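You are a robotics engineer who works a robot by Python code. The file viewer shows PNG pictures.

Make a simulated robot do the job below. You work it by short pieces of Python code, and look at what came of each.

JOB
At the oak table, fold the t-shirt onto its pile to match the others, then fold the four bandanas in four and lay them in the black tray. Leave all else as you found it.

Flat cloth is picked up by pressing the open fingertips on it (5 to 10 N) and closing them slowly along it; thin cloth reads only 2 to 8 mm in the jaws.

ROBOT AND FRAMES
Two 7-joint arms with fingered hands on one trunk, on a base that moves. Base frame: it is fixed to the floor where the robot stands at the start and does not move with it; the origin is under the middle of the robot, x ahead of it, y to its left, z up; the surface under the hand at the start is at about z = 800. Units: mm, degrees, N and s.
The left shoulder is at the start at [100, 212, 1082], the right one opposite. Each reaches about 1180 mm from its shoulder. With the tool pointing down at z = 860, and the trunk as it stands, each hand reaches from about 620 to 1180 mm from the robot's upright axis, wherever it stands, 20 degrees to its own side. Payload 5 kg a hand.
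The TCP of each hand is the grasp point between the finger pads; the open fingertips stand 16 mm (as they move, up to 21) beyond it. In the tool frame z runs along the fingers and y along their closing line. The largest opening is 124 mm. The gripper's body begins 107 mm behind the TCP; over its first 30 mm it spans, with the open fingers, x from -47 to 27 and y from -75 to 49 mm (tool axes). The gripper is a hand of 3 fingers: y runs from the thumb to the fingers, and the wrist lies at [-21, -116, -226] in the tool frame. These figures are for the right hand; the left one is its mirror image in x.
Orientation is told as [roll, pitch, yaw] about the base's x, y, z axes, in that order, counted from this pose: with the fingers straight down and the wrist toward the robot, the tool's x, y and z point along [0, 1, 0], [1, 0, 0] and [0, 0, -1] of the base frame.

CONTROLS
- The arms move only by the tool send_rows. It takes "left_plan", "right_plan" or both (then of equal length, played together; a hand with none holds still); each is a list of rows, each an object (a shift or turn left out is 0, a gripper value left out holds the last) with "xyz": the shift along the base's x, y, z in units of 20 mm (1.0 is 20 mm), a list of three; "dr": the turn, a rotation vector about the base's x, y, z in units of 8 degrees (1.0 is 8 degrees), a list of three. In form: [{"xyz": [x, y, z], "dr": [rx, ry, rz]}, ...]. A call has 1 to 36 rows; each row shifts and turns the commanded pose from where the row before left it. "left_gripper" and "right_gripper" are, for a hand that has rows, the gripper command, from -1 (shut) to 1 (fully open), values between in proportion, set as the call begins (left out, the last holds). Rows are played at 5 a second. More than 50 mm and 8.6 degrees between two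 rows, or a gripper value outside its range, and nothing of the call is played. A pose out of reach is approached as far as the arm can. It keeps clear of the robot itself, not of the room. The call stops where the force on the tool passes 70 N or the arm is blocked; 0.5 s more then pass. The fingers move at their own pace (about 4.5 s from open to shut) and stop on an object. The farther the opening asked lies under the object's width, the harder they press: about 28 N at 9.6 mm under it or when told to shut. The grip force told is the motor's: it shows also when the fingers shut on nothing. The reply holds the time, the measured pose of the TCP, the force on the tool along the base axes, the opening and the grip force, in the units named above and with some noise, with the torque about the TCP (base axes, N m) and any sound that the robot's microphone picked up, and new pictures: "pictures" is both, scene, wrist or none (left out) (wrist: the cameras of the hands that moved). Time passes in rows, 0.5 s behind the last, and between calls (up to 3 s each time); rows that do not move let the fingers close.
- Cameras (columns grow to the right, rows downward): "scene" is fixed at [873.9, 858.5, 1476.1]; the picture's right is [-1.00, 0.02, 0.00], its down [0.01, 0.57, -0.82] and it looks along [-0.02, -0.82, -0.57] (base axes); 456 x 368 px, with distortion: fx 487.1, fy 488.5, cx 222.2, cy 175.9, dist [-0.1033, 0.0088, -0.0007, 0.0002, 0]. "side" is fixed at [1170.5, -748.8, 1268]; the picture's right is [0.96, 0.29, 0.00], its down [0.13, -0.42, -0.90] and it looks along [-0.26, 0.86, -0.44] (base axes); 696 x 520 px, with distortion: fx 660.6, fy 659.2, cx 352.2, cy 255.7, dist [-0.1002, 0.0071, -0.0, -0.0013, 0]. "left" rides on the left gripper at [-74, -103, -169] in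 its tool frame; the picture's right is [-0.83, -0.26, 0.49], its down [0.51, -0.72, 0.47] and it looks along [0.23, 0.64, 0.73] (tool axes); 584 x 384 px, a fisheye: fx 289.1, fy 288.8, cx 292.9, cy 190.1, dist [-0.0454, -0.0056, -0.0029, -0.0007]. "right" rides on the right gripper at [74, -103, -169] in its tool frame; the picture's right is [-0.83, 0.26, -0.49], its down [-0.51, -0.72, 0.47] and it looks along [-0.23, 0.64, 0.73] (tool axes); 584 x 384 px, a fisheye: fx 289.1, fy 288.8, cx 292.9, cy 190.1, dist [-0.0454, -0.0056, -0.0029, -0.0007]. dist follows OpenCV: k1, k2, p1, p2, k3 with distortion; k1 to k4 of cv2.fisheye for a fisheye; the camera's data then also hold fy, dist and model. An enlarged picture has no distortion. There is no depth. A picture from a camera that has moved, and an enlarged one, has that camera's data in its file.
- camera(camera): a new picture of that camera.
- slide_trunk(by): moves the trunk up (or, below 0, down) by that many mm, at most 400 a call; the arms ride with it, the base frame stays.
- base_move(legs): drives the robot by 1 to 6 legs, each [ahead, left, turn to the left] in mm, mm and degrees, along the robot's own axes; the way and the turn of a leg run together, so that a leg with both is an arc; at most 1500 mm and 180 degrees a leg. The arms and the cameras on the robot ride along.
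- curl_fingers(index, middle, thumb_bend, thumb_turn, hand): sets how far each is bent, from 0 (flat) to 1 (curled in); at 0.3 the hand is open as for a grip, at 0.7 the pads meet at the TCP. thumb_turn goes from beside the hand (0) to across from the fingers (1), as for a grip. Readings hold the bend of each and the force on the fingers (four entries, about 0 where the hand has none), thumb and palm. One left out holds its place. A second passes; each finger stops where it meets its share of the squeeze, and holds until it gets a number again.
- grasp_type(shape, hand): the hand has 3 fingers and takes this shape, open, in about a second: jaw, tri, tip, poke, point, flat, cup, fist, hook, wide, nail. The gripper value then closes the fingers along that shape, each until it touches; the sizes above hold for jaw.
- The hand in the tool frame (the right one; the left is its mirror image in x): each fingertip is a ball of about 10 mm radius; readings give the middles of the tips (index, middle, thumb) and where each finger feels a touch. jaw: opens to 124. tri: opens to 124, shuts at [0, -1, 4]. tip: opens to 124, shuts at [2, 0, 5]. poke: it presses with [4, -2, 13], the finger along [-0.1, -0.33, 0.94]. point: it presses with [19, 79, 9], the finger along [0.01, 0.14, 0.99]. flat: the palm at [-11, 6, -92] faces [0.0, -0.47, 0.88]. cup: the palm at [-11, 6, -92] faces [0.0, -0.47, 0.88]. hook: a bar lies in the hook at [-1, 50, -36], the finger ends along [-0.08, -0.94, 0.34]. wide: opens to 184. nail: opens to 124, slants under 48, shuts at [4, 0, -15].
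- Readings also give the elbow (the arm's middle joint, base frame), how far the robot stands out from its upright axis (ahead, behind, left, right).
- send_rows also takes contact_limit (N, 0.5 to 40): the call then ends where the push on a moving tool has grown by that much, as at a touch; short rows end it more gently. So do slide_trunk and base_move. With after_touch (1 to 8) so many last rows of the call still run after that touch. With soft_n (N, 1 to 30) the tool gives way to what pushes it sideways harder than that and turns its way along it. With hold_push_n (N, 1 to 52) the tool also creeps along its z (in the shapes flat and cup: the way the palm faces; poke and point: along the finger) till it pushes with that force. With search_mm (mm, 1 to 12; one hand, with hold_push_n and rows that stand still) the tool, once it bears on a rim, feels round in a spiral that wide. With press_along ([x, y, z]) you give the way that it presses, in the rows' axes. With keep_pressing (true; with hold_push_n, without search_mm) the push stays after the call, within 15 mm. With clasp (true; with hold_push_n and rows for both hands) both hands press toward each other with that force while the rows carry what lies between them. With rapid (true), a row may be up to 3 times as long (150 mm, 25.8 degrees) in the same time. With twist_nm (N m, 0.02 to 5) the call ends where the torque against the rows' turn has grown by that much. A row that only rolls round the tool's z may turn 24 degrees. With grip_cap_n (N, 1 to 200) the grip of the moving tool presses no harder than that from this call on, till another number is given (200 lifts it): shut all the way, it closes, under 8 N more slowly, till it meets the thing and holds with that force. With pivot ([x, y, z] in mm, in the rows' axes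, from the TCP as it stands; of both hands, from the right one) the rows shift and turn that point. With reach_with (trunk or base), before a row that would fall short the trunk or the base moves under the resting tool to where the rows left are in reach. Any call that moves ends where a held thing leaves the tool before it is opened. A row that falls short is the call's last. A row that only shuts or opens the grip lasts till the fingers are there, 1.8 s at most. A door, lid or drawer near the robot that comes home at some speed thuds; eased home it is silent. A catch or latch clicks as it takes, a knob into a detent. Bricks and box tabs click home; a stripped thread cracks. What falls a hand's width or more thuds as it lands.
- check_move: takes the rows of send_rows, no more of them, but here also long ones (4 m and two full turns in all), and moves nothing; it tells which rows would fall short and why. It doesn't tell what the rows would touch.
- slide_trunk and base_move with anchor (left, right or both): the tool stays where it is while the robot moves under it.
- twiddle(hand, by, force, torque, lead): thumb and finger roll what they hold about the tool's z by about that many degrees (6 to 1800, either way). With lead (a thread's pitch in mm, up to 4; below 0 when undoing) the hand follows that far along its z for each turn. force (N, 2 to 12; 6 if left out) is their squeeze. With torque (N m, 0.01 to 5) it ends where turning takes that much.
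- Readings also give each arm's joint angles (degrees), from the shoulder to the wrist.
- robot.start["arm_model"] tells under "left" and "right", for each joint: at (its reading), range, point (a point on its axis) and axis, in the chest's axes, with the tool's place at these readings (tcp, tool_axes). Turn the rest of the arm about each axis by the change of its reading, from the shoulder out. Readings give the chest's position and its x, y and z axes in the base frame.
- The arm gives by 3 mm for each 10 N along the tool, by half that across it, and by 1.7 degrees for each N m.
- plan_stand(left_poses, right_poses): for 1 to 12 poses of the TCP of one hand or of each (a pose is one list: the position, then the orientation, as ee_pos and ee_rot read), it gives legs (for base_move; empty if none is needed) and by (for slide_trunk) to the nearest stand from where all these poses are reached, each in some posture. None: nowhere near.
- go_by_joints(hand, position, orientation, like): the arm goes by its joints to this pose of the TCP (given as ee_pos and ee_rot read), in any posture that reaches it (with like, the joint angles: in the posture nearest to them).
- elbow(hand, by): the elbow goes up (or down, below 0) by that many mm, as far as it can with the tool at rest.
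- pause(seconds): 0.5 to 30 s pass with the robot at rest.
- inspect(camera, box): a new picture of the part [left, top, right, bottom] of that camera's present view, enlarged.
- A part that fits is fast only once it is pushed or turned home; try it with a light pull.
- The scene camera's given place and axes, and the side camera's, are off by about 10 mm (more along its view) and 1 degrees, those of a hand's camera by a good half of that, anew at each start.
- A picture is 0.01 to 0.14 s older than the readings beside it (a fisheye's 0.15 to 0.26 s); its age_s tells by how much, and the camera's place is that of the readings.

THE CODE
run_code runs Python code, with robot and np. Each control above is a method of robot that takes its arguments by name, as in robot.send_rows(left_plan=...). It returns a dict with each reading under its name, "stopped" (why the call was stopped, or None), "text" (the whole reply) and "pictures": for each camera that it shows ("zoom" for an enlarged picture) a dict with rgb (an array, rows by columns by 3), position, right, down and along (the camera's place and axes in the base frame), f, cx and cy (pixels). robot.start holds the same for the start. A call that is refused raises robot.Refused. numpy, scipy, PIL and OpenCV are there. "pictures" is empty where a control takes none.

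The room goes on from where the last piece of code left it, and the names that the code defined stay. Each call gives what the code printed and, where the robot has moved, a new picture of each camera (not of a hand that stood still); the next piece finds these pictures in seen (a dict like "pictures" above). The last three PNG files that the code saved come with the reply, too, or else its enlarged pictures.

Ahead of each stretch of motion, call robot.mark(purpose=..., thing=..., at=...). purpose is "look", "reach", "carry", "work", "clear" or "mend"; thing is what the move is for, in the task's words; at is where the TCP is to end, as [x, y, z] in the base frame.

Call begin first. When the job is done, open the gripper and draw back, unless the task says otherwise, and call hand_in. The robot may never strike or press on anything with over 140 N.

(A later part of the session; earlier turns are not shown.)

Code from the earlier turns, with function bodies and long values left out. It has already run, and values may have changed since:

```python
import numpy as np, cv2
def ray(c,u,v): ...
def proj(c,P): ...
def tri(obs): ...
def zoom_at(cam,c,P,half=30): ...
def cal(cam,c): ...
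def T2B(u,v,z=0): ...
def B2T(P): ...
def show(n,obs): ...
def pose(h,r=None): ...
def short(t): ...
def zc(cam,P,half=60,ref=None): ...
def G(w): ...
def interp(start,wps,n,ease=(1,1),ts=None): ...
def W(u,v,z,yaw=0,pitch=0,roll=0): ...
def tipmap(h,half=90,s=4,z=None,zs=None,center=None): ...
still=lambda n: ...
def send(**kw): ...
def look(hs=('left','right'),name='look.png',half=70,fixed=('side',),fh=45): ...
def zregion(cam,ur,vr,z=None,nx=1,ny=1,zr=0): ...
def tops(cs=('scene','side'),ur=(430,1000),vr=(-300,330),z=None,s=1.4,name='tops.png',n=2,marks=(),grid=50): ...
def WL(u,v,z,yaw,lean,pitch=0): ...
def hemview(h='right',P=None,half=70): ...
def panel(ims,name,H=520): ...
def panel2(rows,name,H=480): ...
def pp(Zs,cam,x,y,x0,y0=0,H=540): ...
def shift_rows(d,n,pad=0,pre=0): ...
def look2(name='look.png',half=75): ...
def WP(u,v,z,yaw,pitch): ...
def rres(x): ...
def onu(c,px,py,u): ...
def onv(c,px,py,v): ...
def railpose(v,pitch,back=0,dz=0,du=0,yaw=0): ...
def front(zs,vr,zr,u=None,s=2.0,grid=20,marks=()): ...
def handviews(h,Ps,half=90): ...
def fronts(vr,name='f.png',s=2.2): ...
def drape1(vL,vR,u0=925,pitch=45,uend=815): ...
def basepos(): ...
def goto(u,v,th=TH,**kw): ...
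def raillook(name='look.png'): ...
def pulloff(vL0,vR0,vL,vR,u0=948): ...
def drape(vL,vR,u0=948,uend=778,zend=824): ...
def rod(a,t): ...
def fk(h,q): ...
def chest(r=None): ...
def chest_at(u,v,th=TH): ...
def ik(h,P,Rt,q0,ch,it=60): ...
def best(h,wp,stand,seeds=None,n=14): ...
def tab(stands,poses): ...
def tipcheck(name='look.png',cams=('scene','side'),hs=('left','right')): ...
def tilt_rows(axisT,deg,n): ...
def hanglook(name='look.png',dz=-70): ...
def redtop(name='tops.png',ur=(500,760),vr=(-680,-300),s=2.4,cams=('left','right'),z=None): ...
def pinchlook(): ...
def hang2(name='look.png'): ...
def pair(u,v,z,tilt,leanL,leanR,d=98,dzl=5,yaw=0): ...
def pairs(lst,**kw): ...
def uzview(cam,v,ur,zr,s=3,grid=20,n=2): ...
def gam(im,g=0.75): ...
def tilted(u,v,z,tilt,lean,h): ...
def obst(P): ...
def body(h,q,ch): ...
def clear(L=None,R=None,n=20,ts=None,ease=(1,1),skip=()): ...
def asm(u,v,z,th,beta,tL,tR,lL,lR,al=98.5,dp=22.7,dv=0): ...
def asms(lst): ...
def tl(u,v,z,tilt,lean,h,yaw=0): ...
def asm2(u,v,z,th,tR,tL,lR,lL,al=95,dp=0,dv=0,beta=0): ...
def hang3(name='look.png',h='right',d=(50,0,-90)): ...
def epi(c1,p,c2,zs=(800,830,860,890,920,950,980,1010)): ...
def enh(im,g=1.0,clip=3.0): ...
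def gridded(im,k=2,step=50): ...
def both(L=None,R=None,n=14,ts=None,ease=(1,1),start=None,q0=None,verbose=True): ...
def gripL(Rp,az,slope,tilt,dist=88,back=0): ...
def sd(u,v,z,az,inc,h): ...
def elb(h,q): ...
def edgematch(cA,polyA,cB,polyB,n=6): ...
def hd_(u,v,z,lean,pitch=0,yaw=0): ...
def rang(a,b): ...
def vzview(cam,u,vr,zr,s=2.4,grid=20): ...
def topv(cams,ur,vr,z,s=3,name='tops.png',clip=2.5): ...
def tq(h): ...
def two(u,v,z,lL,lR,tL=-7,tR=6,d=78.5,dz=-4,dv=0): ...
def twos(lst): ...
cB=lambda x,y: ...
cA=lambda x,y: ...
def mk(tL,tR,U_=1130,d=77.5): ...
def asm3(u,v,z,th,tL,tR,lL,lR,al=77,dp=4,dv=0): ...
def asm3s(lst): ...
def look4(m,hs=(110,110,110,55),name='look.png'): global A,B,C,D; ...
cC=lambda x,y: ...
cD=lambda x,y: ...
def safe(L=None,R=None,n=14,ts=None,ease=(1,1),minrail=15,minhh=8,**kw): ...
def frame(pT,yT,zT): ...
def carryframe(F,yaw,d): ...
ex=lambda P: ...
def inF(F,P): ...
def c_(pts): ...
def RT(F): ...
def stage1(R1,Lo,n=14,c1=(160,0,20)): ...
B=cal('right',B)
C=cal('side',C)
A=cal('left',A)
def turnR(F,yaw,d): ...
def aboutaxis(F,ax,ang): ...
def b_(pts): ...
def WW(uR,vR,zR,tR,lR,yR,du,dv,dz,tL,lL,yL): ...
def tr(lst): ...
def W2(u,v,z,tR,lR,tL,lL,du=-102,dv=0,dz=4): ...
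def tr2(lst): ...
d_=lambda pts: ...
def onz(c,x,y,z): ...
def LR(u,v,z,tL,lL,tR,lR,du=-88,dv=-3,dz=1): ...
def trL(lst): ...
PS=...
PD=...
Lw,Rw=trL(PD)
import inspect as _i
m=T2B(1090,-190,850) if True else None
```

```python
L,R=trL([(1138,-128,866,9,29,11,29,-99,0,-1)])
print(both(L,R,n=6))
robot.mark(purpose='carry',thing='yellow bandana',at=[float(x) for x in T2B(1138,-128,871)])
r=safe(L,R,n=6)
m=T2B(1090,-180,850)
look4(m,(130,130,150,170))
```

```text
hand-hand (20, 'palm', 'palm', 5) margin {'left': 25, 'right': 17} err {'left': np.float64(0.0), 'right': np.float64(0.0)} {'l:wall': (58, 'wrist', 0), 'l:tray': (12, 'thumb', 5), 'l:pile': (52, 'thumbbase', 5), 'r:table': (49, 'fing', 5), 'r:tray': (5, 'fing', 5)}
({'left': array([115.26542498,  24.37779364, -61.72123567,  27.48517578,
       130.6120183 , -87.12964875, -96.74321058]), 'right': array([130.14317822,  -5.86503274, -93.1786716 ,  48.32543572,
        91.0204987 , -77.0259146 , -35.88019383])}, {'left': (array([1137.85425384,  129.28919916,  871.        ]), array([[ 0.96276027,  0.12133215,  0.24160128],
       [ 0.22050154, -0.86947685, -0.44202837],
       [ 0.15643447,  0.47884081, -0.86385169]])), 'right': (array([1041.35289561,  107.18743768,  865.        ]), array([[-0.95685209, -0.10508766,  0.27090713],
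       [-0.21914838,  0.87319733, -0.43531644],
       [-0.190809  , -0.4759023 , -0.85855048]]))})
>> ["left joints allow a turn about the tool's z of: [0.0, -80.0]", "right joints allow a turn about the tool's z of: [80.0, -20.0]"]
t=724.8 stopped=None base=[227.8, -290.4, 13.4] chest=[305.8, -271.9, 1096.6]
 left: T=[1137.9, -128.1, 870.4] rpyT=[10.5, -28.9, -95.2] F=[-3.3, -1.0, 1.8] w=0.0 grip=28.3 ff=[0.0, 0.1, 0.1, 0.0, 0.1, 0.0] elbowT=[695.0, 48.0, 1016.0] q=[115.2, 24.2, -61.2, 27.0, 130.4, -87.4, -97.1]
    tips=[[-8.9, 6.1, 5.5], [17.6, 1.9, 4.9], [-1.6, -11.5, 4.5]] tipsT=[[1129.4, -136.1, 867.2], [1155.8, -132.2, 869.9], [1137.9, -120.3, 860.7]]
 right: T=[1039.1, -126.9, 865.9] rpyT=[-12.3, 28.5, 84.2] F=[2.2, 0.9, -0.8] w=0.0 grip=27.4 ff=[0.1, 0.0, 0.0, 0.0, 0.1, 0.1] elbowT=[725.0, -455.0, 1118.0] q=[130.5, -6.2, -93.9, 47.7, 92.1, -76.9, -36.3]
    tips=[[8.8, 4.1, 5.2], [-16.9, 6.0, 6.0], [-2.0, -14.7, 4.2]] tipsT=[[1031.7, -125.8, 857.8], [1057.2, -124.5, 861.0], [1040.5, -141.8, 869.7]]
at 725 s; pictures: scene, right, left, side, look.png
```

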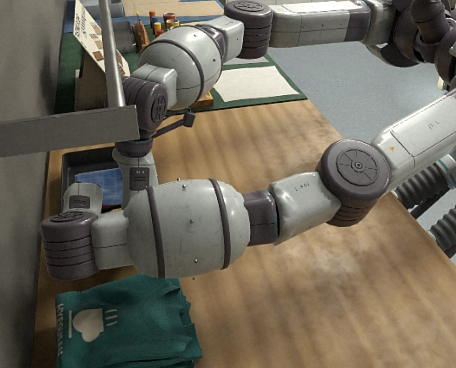

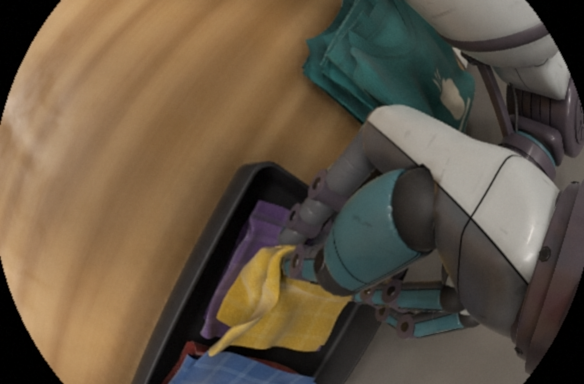

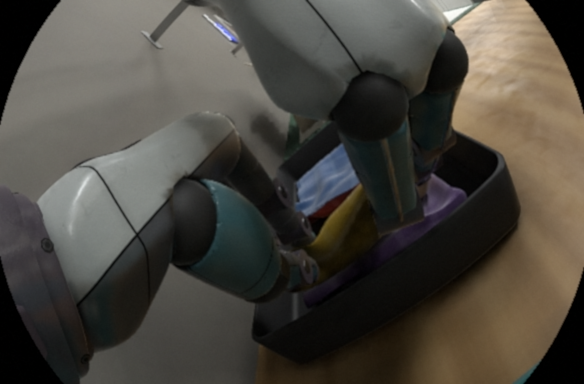

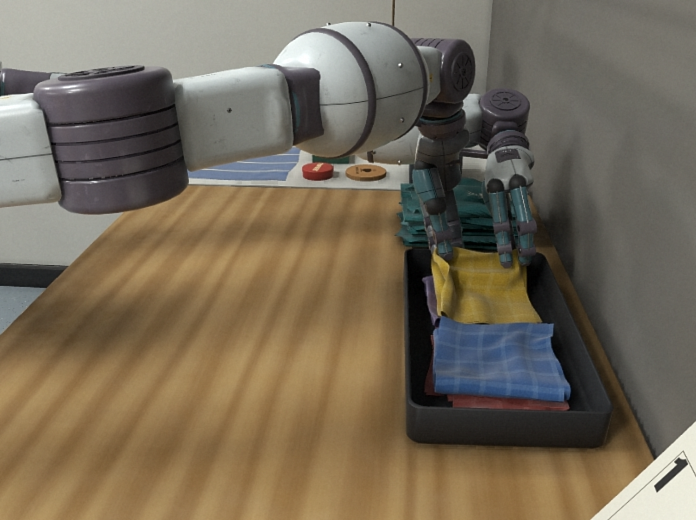

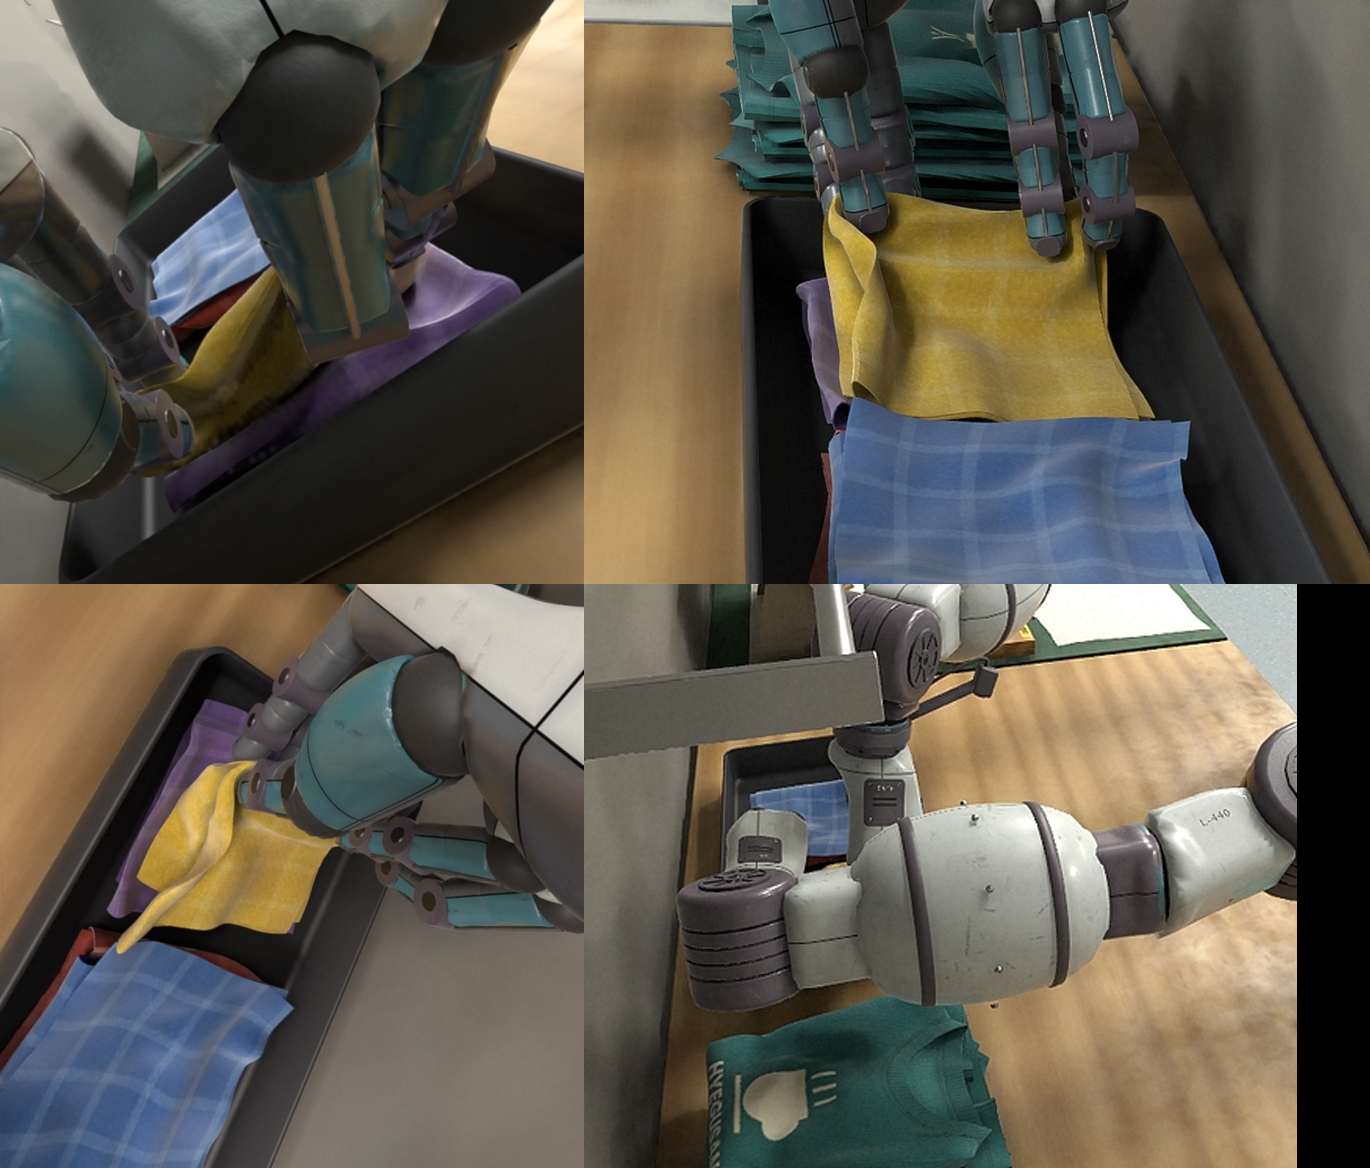

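```python
from PIL import Image
a=robot.inspect(camera='side',box=[415,230,555,340])['pictures']['zoom']
b=robot.inspect(camera='right',box=[185,215,365,375])['pictures']['zoom']
print(a['rgb'].shape,b['rgb'].shape)
Image.fromarray(a['rgb']).resize((1100,int(1100*a['rgb'].shape[0]/a['rgb'].shape[1]))).save('a.png')
Image.fromarray(b['rgb']).resize((1000,int(1000*b['rgb'].shape[0]/b['rgb'].shape[1]))).save('b.png')
```

```text
(517, 696, 3) (584, 584, 3)
at 729 s; pictures: a.png, b.png
```

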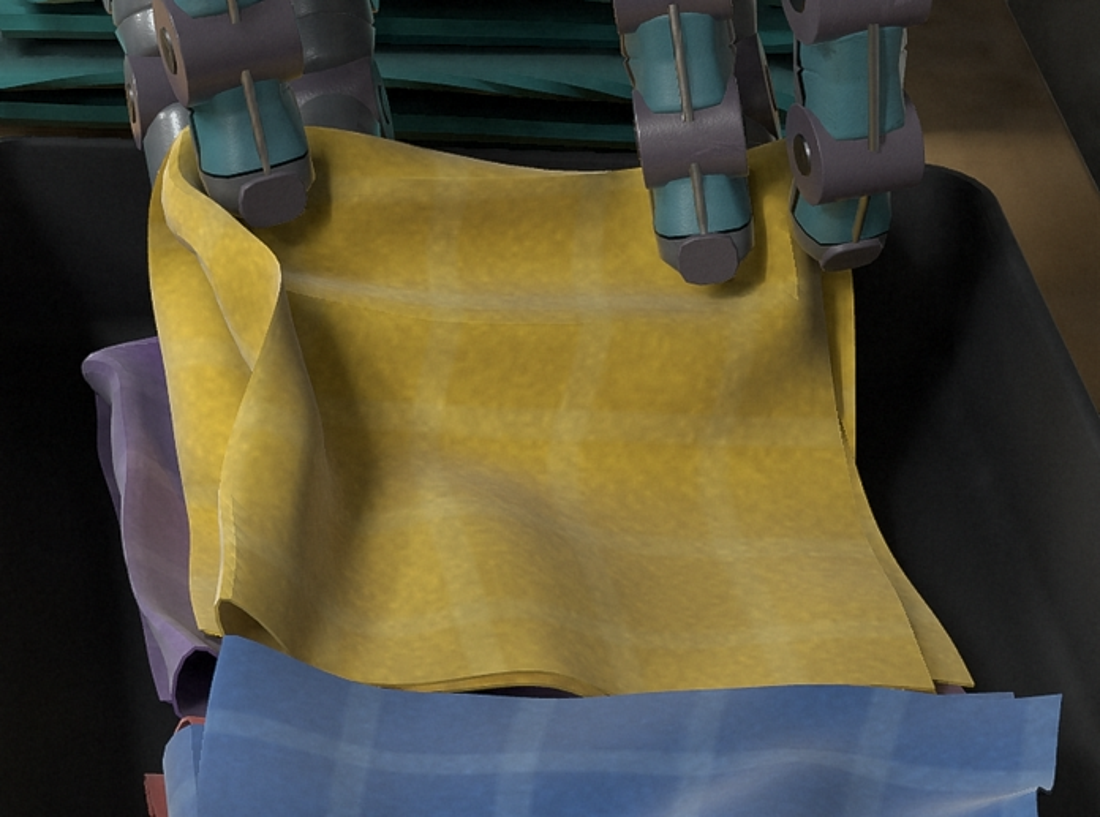

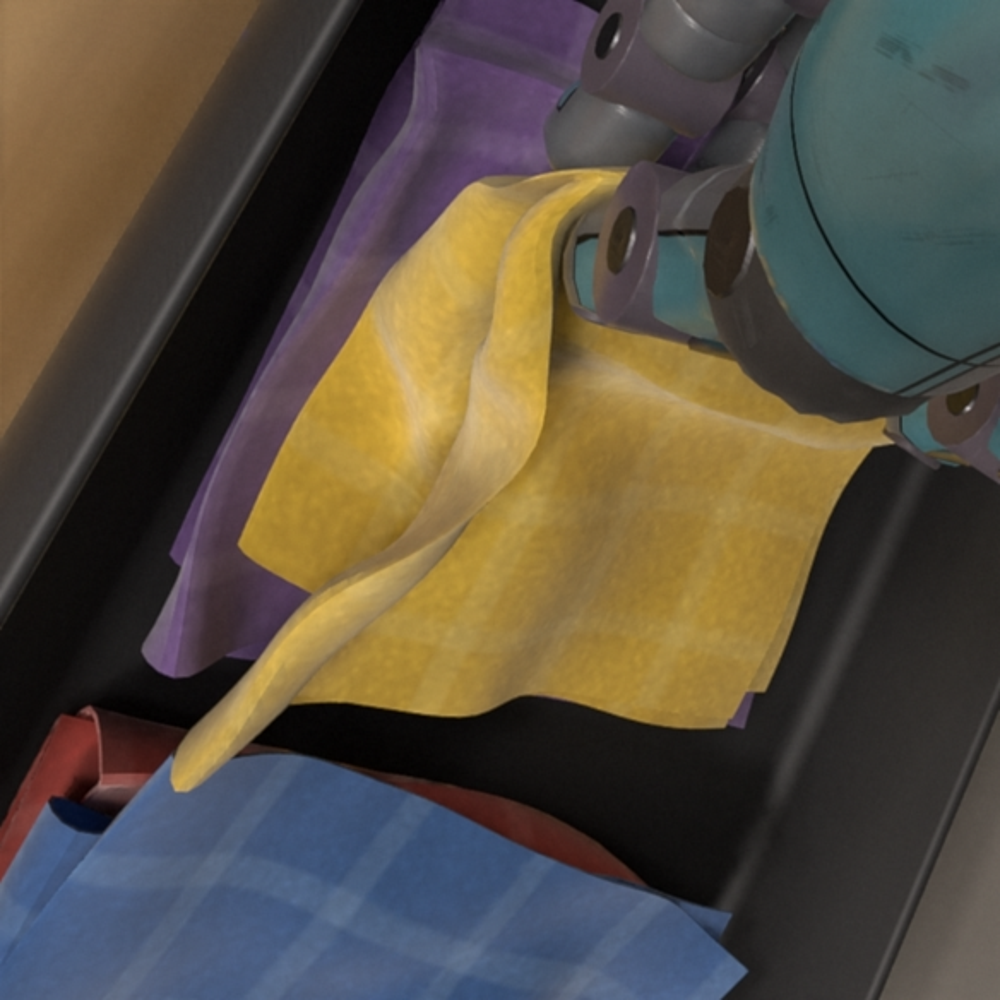

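```python
L,R=trL([(1137,-129,873,9,25,11,25,-100,0,1)])
print(both(L,R,n=6,verbose=True)[0] is None)
robot.mark(purpose='clear',thing='yellow bandana',at=[float(x) for x in T2B(1137,-129,878)])
r=safe(L,R,n=6,gl=24,gr=24)
m=T2B(1090,-175,850)
look4(m,(120,120,140,170))
```

```text
hand-hand (19, 'palm', 'palm', 0) margin {'left': 26, 'right': 17} err {'left': np.float64(0.0), 'right': np.float64(0.0)} {'l:wall': (58, 'wrist', 0), 'l:tray': (12, 'thumb', 0), 'l:pile': (52, 'thumbbase', 0), 'r:table': (51, 'fing', 0), 'r:tray': (6, 'fing', 0)}
False
>> ["left joints allow a turn about the tool's z of: [10.0, -80.0]", "right joints allow a turn about the tool's z of: [80.0, -30.0]"]
t=730.3 stopped=None base=[227.8, -290.4, 13.4] chest=[305.7, -272.1, 1097.2]
 left: T=[1137.1, -128.7, 877.6] rpyT=[9.7, -24.4, -94.1] F=[-0.6, -0.3, 0.6] w=25.4 grip=0.0 ff=[0.0, 0.0, 0.0, 0.0, 0.0, 0.1] elbowT=[691.0, 62.0, 1026.0] q=[116.6, 26.2, -65.8, 32.2, 130.1, -84.4, -93.6]
    tips=[[-8.3, 22.2, 4.0], [15.1, 22.1, 4.7], [-0.3, -23.2, 4.2]] tipsT=[[1128.0, -150.5, 881.9], [1151.2, -150.8, 884.8], [1138.9, -109.4, 864.2]]
 right: T=[1036.1, -129.9, 873.7] rpyT=[-12.1, 24.6, 84.7] F=[-0.3, 0.2, 0.4] w=25.4 grip=0.0 ff=[0.0, 0.0, 0.0, 0.0, 0.0, 0.0] elbowT=[729.0, -482.0, 1118.0] q=[130.3, -2.9, -92.1, 52.3, 92.4, -74.7, -35.2]
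    tips=[[7.9, 22.0, 4.4], [-15.8, 22.4, 5.2], [-0.5, -23.1, 2.6]] tipsT=[[1030.9, -111.8, 859.1], [1054.3, -111.9, 862.8], [1035.0, -151.9, 881.1]]
at 730 s; pictures: scene, right, left, side, look.png
```

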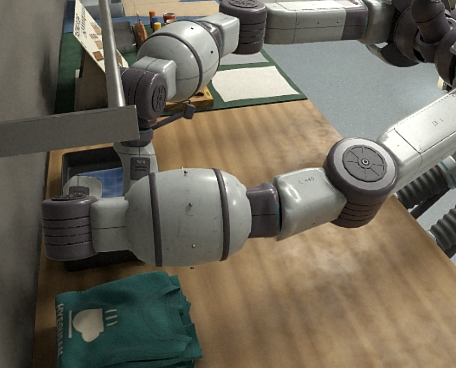

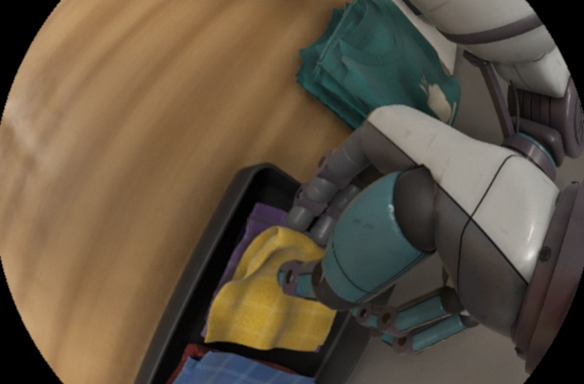

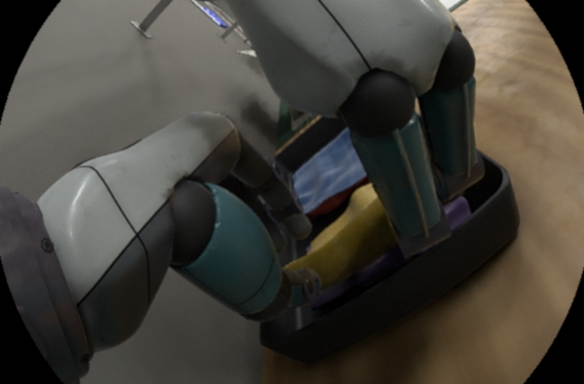

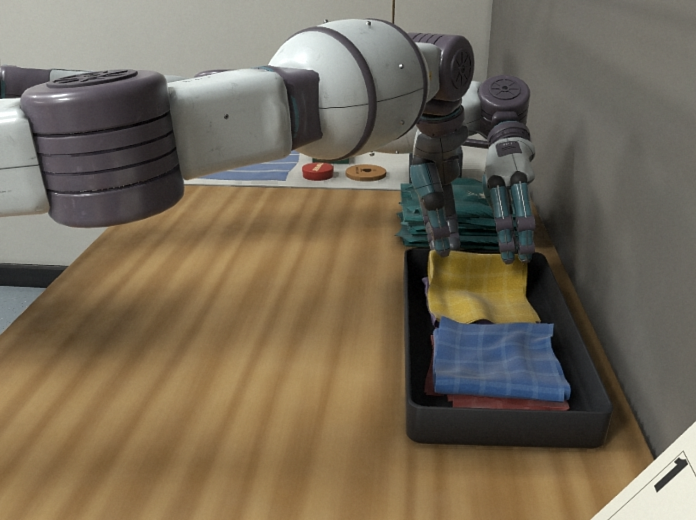

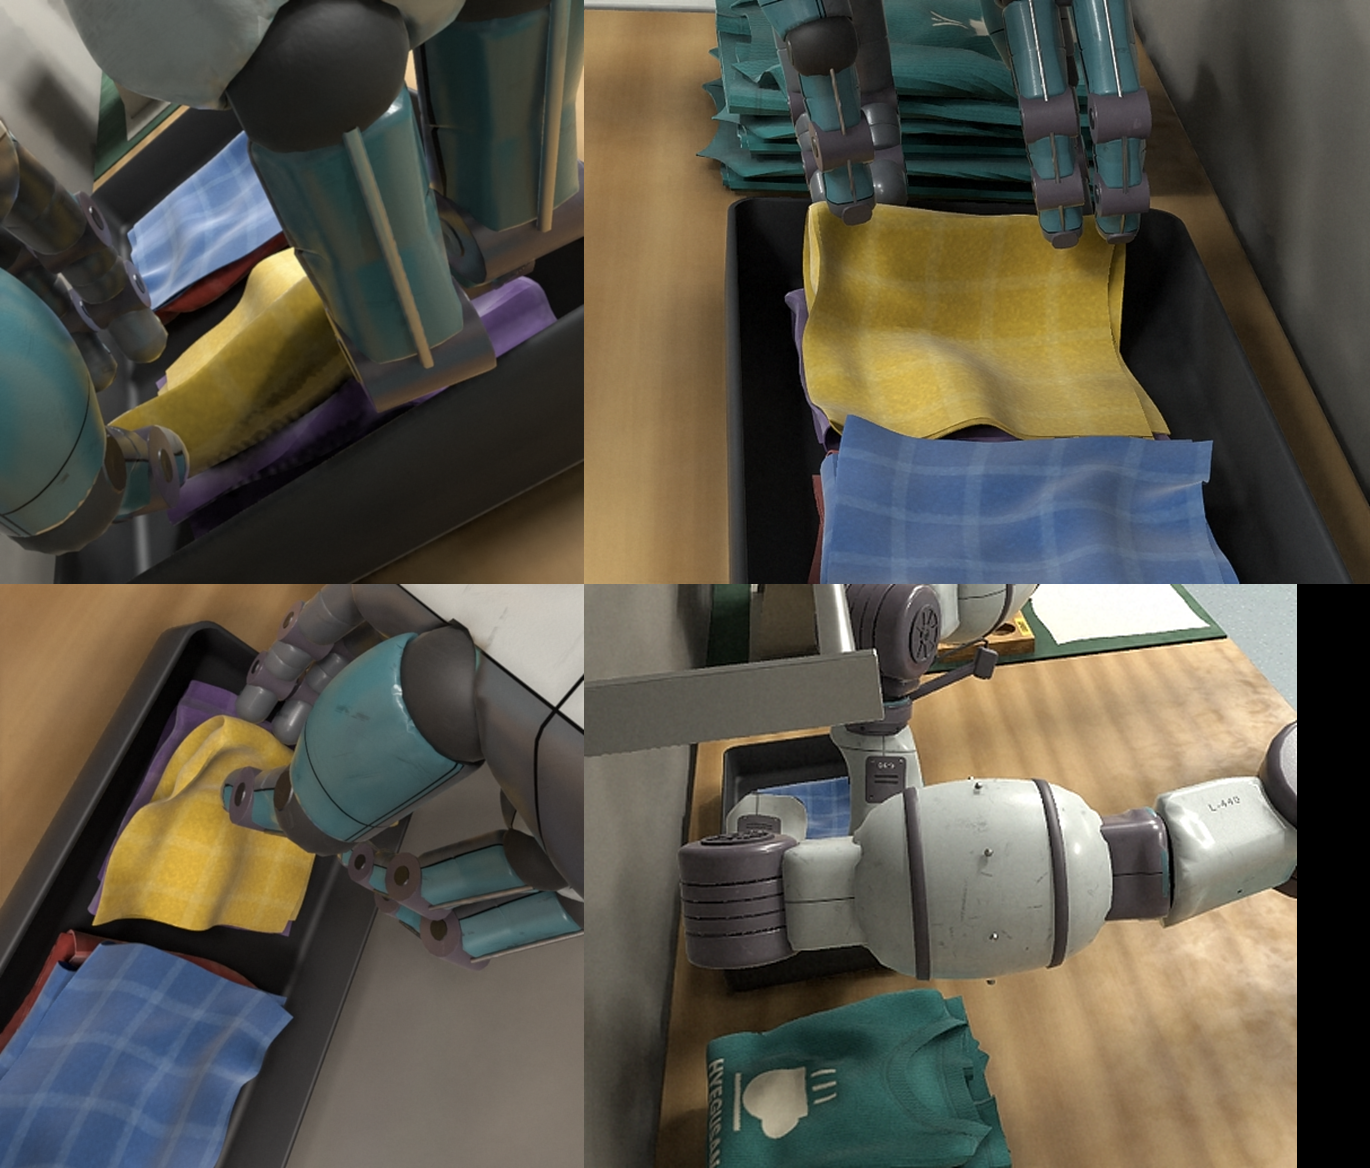

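```python
a=robot.inspect(camera='side',box=[415,230,555,340])['pictures']['zoom']
b=robot.inspect(camera='right',box=[195,195,355,355])['pictures']['zoom']
c=robot.inspect(camera='left',box=[260,160,480,340])['pictures']['zoom']
for n_,x in zip('abc',(a,b,c)):
    im=Image.fromarray(x['rgb']); im.resize((im.width*2,im.height*2),Image.LANCZOS).save(n_+'.png'); print(im.size)
import inspect as _i
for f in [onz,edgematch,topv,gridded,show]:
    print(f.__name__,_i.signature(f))
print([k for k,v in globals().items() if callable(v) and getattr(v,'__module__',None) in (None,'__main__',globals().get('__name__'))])
```

```text
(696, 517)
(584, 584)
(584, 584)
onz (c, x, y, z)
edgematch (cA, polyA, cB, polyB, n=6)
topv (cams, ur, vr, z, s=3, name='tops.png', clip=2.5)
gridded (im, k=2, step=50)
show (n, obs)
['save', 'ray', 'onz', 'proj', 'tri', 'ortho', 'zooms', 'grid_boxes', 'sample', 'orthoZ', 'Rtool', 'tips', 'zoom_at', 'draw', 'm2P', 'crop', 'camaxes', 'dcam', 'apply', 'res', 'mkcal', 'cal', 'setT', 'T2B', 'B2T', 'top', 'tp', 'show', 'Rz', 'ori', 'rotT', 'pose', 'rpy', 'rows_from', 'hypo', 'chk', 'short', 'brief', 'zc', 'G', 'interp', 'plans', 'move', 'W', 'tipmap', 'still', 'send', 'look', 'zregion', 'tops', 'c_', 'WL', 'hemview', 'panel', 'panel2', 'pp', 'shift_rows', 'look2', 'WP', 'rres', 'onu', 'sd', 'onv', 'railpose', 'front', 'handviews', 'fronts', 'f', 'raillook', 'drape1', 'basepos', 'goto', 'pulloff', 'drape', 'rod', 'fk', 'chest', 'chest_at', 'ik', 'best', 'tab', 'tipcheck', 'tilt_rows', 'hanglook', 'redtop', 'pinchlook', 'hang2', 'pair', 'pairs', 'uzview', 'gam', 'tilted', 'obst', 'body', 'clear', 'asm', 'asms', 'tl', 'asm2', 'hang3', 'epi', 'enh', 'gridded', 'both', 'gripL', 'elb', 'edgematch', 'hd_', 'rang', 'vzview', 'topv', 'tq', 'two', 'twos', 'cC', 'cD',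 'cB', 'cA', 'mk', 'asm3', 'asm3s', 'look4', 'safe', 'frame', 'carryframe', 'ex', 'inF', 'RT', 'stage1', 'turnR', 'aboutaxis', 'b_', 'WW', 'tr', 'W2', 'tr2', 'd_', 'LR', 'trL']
at 730 s; pictures: a.png, b.png, c.png
```

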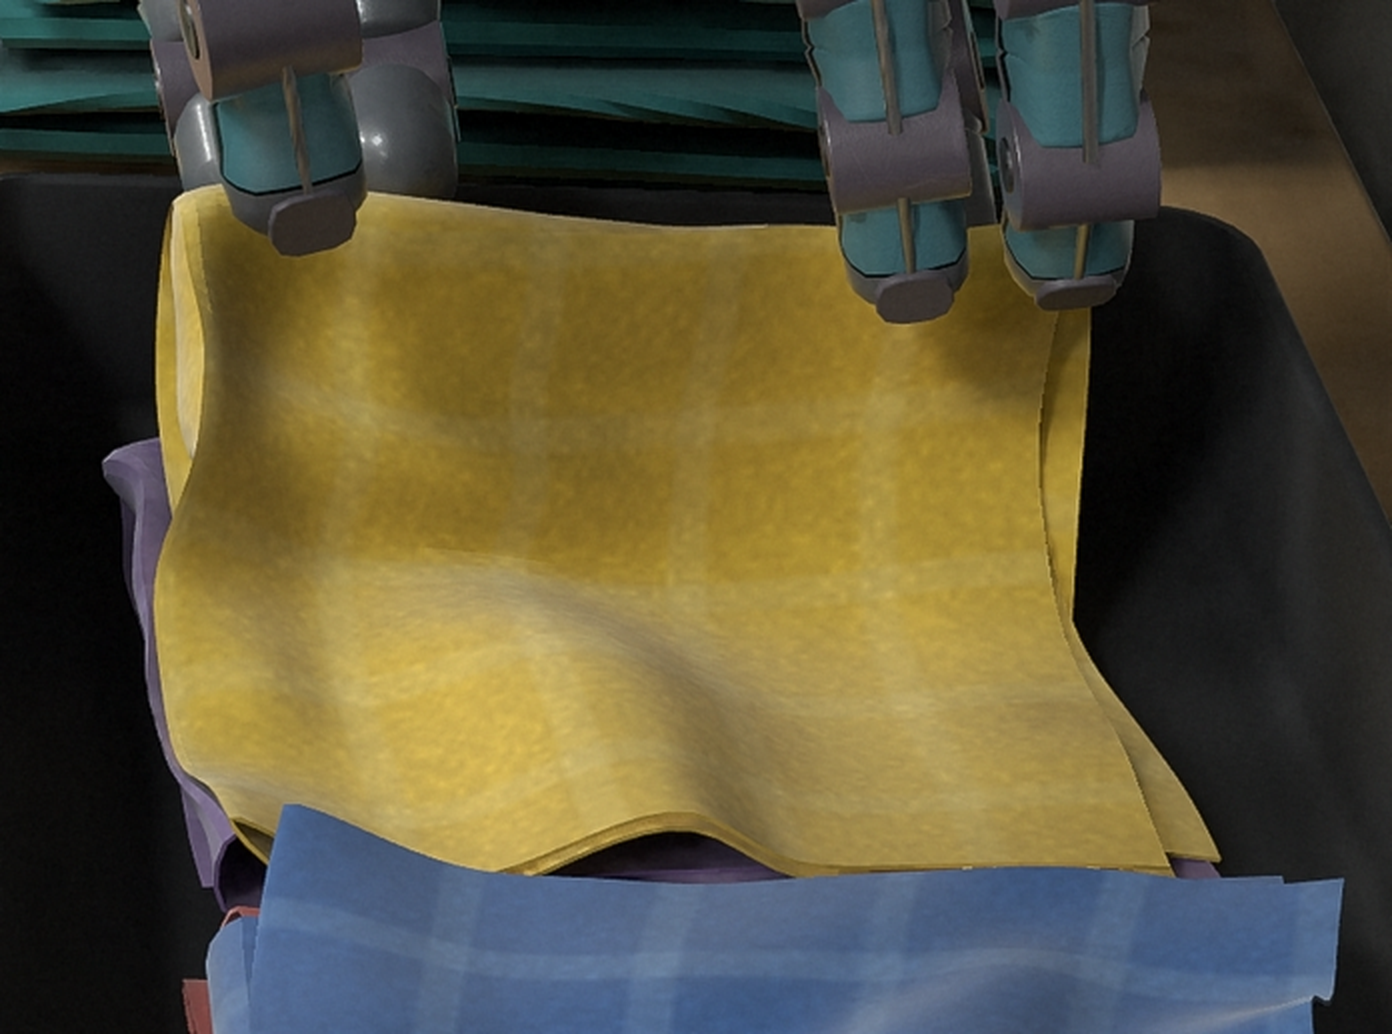

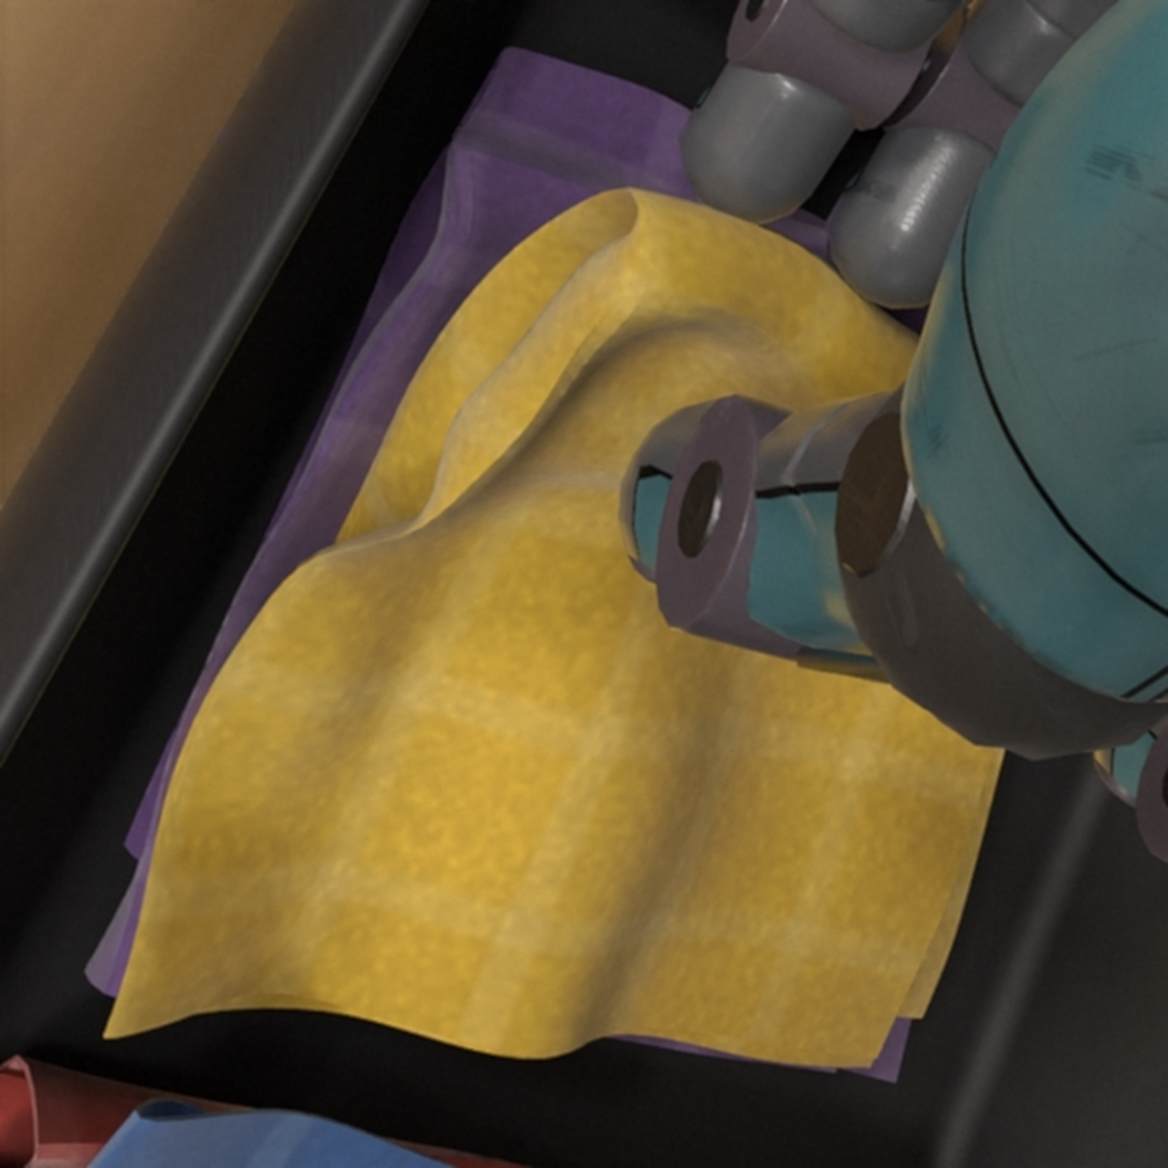

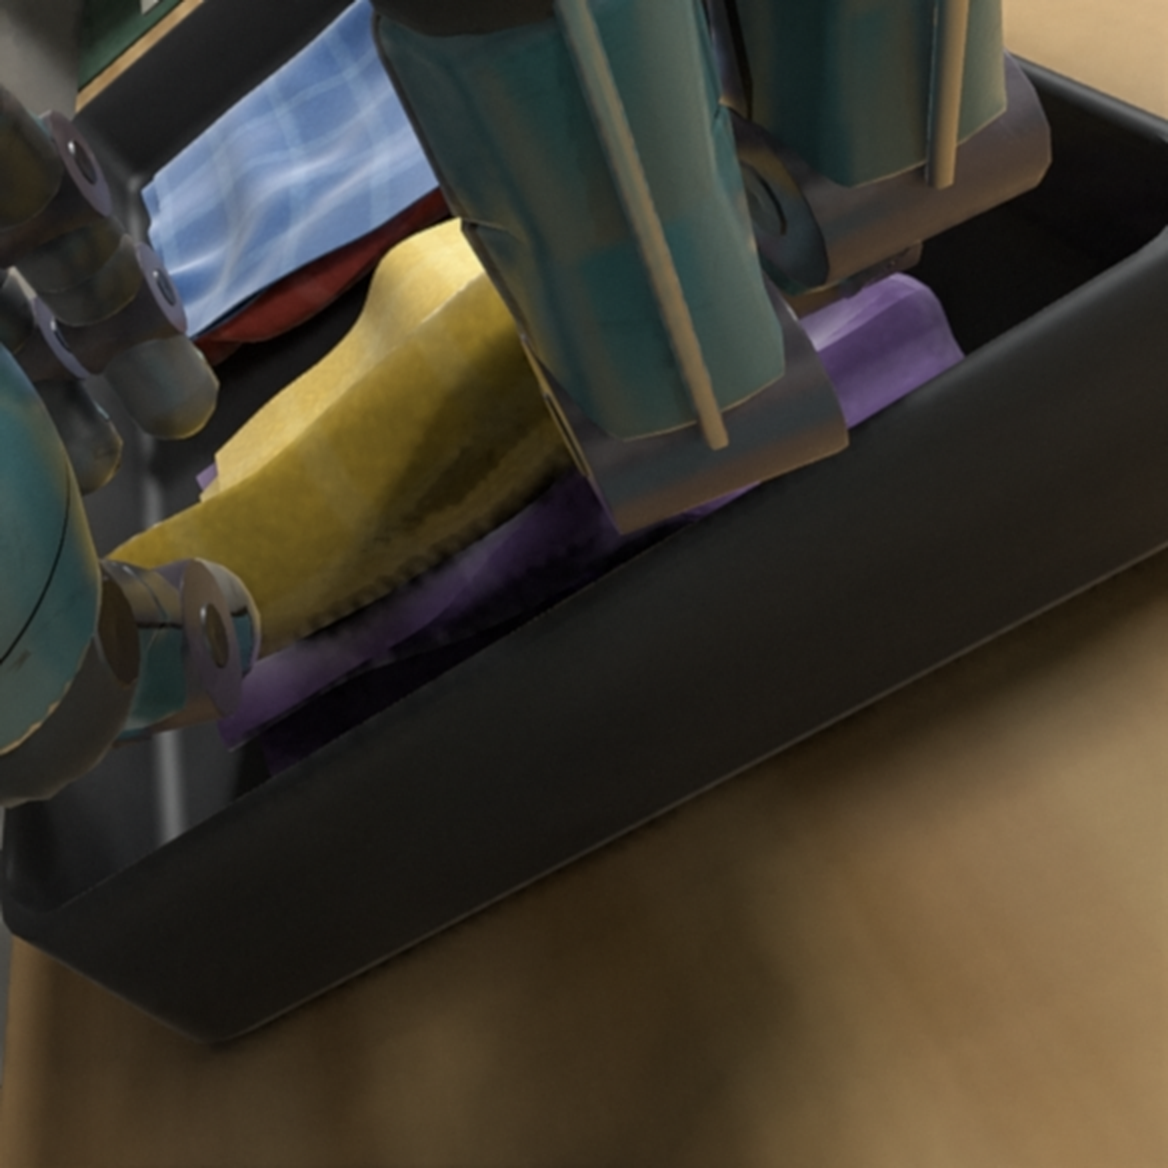

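```python
import inspect as _i
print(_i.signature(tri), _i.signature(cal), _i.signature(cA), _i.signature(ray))
print(type(A), A.keys() if hasattr(A,'keys') else None)
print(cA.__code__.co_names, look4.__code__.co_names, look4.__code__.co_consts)
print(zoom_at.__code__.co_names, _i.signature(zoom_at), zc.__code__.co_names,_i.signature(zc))
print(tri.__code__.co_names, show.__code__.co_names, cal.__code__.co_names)
```

```text
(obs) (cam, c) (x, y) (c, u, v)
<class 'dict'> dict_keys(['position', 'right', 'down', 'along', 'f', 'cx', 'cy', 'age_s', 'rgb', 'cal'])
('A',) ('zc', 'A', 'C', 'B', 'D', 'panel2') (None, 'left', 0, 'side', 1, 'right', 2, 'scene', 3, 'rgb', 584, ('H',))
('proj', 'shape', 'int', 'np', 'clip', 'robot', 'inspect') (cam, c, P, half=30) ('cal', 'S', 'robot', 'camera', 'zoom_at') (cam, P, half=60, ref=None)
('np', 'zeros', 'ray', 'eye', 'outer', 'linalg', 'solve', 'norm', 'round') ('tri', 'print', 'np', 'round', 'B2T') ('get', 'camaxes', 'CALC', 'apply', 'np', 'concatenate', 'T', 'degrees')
at 730 s; pictures: none, as the robot has not moved
```

```python
m=T2B(1085,-160,850)
look4(m,(85,85,100,170))
def Tproj(c,u,v,z):
    return np.round(proj(c,T2B(u,v,z)),0)
for nm,c in (('A',A),('B',B),('C',C)):
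    print(nm,c['rgb'].shape,np.round(B2T(c['position'])))
```

```text
A (584, 584, 3) [1049.   32.  977.]
B (584, 584, 3) [ 923. -153. 1054.]
C (517, 696, 3) [ 970. -992. 1270.]
at 730 s; pictures: look.png
```

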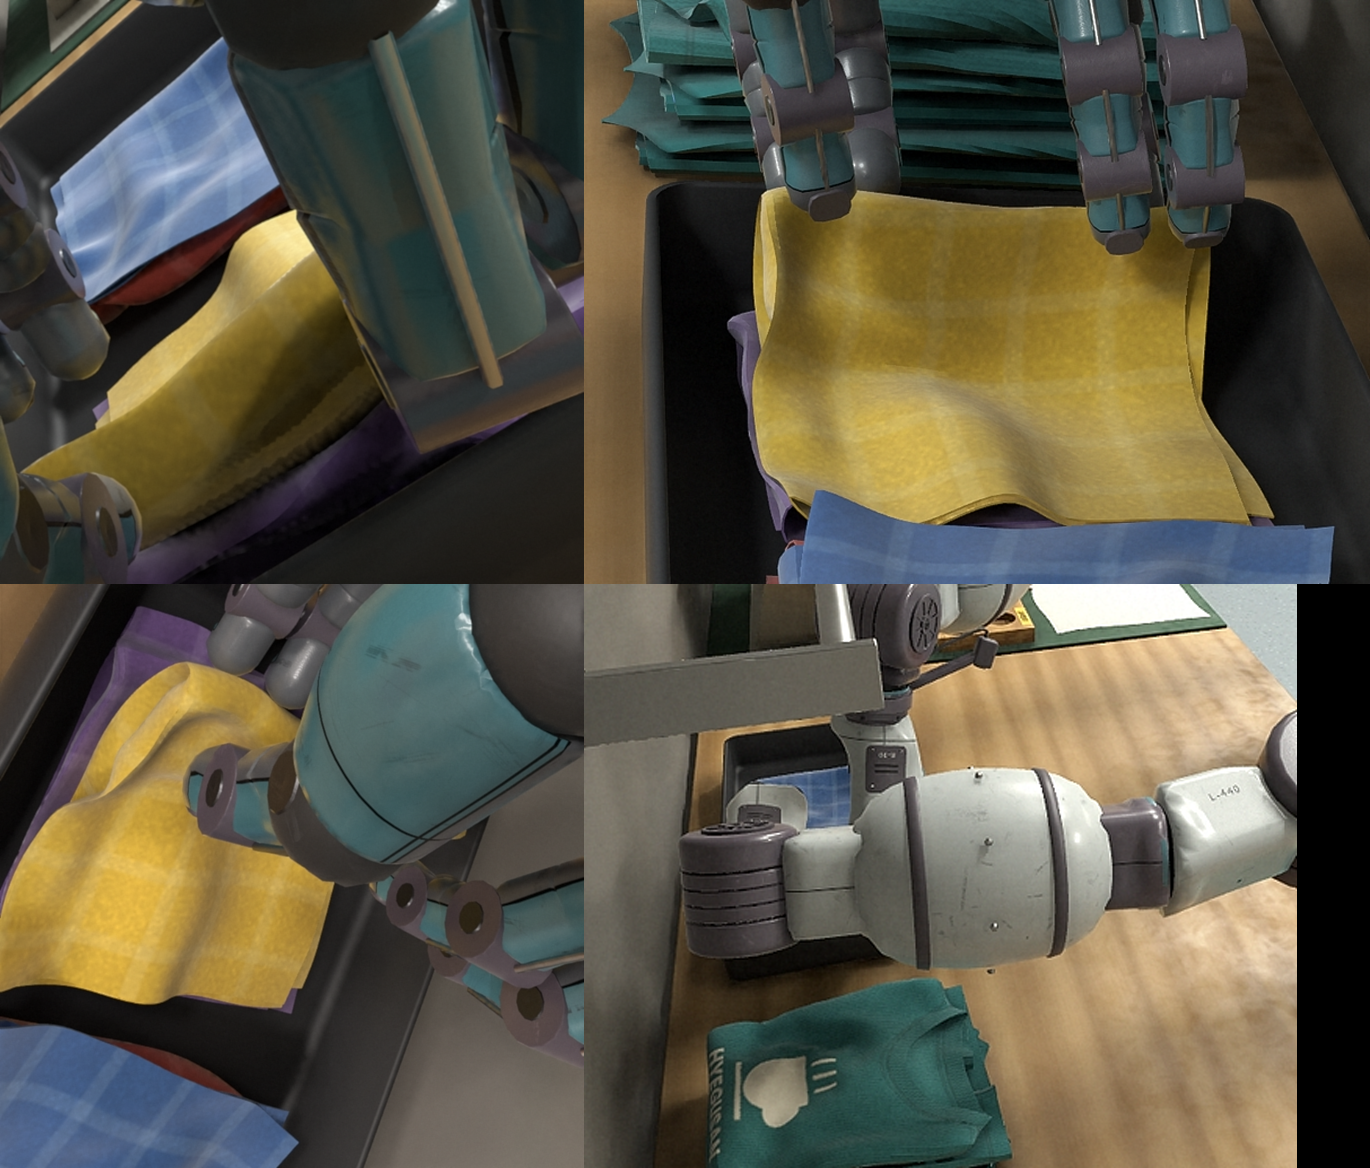

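```python
print(cA(100,100)[1:], cB(100,700)[1:], cC(700,100)[1:], cA(1,1)[0] is A, cB(1,600)[0] is B, cC(600,1)[0] is C)
show('ridge near corner',[cB(186,662),cC(768,192)])
show('ridge far corner',[cA(20,472),cC(1210,210)])
show('hem far corner bottom',[cB(306,988),cC(1273,514)])
show('hem far corner bottom A',[cA(107,419),cC(1273,514)])
show('purple near corner',[cB(135,608),cC(729,320)])
```

```text
(100, 100) (100, 116) (102.69178082191782, 88.52739726027399) True True True
ridge near corner [1018.9 -123.9  863.9] [3.9 3.9]
ridge far corner [1157.9 -131.3  867.3] [1.8 1.8]
hem far corner bottom [1170.5 -212.3  806.4] [1.6 1.6]
hem far corner bottom A [1170.5 -213.5  807.9] [0.8 0.8]
purple near corner [1011.8 -109.   811.3] [1.4 1.4]
at 730 s; pictures: none, as the robot has not moved
```

```python
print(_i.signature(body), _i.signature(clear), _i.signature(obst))
def tipsv(v,z,lean,op):
    h=op/2+10.5; s,c=np.sin(np.radians(lean)),np.cos(np.radians(lean))
    return np.round([v-h*c-4*s, z+h*s-4*c]), np.round([v+h*c-4*s, z-h*s-4*c])
for ln in (-10,-15,-20):
    P=[(1130,-130,876,8,5,11,5,-92,0,0),(1124,-124,870,8,ln,11,ln,-84,0,-1),(1122,-105,866,8,ln,11,ln,-82,2,-2),(1122,-88,863,8,ln,11,ln,-82,2,-2)]
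    L,R=trL(P)
    print(ln); both(L,R,n=16)
    for p in P: print('   ',tipsv(p[1],p[2],p[4],50))
```

```text
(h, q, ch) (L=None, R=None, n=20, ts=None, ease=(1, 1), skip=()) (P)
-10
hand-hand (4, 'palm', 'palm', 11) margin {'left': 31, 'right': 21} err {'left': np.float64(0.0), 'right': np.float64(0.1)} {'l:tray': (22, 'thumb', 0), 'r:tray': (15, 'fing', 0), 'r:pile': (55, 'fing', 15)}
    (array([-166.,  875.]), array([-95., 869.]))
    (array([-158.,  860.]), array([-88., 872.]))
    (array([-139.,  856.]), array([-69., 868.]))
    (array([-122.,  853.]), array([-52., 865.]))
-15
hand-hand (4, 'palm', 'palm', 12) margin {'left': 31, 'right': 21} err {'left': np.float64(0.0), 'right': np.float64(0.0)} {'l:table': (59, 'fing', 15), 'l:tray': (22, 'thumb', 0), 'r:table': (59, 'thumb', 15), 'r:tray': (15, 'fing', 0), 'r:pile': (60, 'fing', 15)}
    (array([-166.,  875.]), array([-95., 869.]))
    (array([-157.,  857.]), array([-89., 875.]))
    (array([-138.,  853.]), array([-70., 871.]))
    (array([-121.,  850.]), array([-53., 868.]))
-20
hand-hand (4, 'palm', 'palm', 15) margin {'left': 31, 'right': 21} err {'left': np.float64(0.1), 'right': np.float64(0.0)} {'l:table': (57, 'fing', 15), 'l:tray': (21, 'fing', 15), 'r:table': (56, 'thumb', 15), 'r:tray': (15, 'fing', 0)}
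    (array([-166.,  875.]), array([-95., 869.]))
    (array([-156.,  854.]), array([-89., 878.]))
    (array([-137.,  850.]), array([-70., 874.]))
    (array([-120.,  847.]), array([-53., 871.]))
at 730 s; pictures: none, as the robot has not moved
```

```python
P=[(1134,-128,878,8,6,11,6,-97,0,0),(1132,-123,869,8,-17,11,-17,-94,0,-1),(1132,-105,866,8,-18,11,-18,-94,2,-2),(1132,-89,863,8,-18,11,-18,-94,3,-2)]
L,R=trL(P)
ts=[0.3,0.62,0.81,1.0]
both(L,R,n=16,ts=ts)
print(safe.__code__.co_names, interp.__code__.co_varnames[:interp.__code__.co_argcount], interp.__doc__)
for h,W_ in (('left',L),('right',R)):
    pass
```

```text
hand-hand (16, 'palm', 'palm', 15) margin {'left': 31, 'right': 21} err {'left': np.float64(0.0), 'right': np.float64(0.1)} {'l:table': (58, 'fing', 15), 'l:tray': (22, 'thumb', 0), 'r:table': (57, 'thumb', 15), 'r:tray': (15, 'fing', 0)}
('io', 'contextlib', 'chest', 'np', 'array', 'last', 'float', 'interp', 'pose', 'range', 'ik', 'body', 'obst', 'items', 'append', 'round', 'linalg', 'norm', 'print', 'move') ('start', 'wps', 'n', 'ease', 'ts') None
at 730 s; pictures: none, as the robot has not moved
```

```python
robot.mark(purpose='work',thing='yellow bandana',at=[float(x) for x in T2B(1132,-89,868)])
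r=safe(L,R,n=16,ts=ts,gl=50,gr=50)
if r is not None:
    look4(T2B(1085,-150,845),(110,100,120,170))
```

```text
>> ["left joints allow a turn about the tool's z of: [30.0, -80.0]", "right joints allow a turn about the tool's z of: [30.0, -60.0]"]
t=734.0 stopped=None base=[227.8, -290.5, 13.4] chest=[305.6, -272.3, 1096.7]
 left: T=[1131.9, -89.8, 868.5] rpyT=[8.6, 17.8, -87.4] F=[0.0, -0.2, -0.7] w=49.3 grip=0.0 ff=[0.1, 0.0, 0.1, 0.0, 0.0, 0.0] elbowT=[692.0, 70.0, 1092.0] q=[126.8, 27.6, -85.8, 48.3, 102.7, -79.7, -72.0]
    tips=[[-9.4, 35.2, 4.0], [14.8, 35.1, 4.8], [-0.1, -35.3, 3.5]] tipsT=[[1124.7, -122.0, 852.6], [1148.7, -121.7, 855.4], [1130.8, -55.1, 876.0]]
 right: T=[1038.4, -85.8, 861.4] rpyT=[-11.8, -17.4, 93.3] F=[-0.2, -0.2, 0.5] w=49.6 grip=0.0 ff=[0.0, 0.0, 0.1, 0.1, 0.0, 0.0] elbowT=[724.0, -589.0, 995.0] q=[114.1, 9.6, -73.4, 63.8, 105.1, -50.7, -53.9]
    tips=[[9.0, 34.0, 5.2], [-14.4, 34.0, 4.6], [0.2, -36.1, 2.5]] tipsT=[[1028.6, -51.8, 865.0], [1051.5, -52.1, 870.1], [1040.6, -119.4, 848.2]]
at 734 s; pictures: scene, right, left, side, look.png
```

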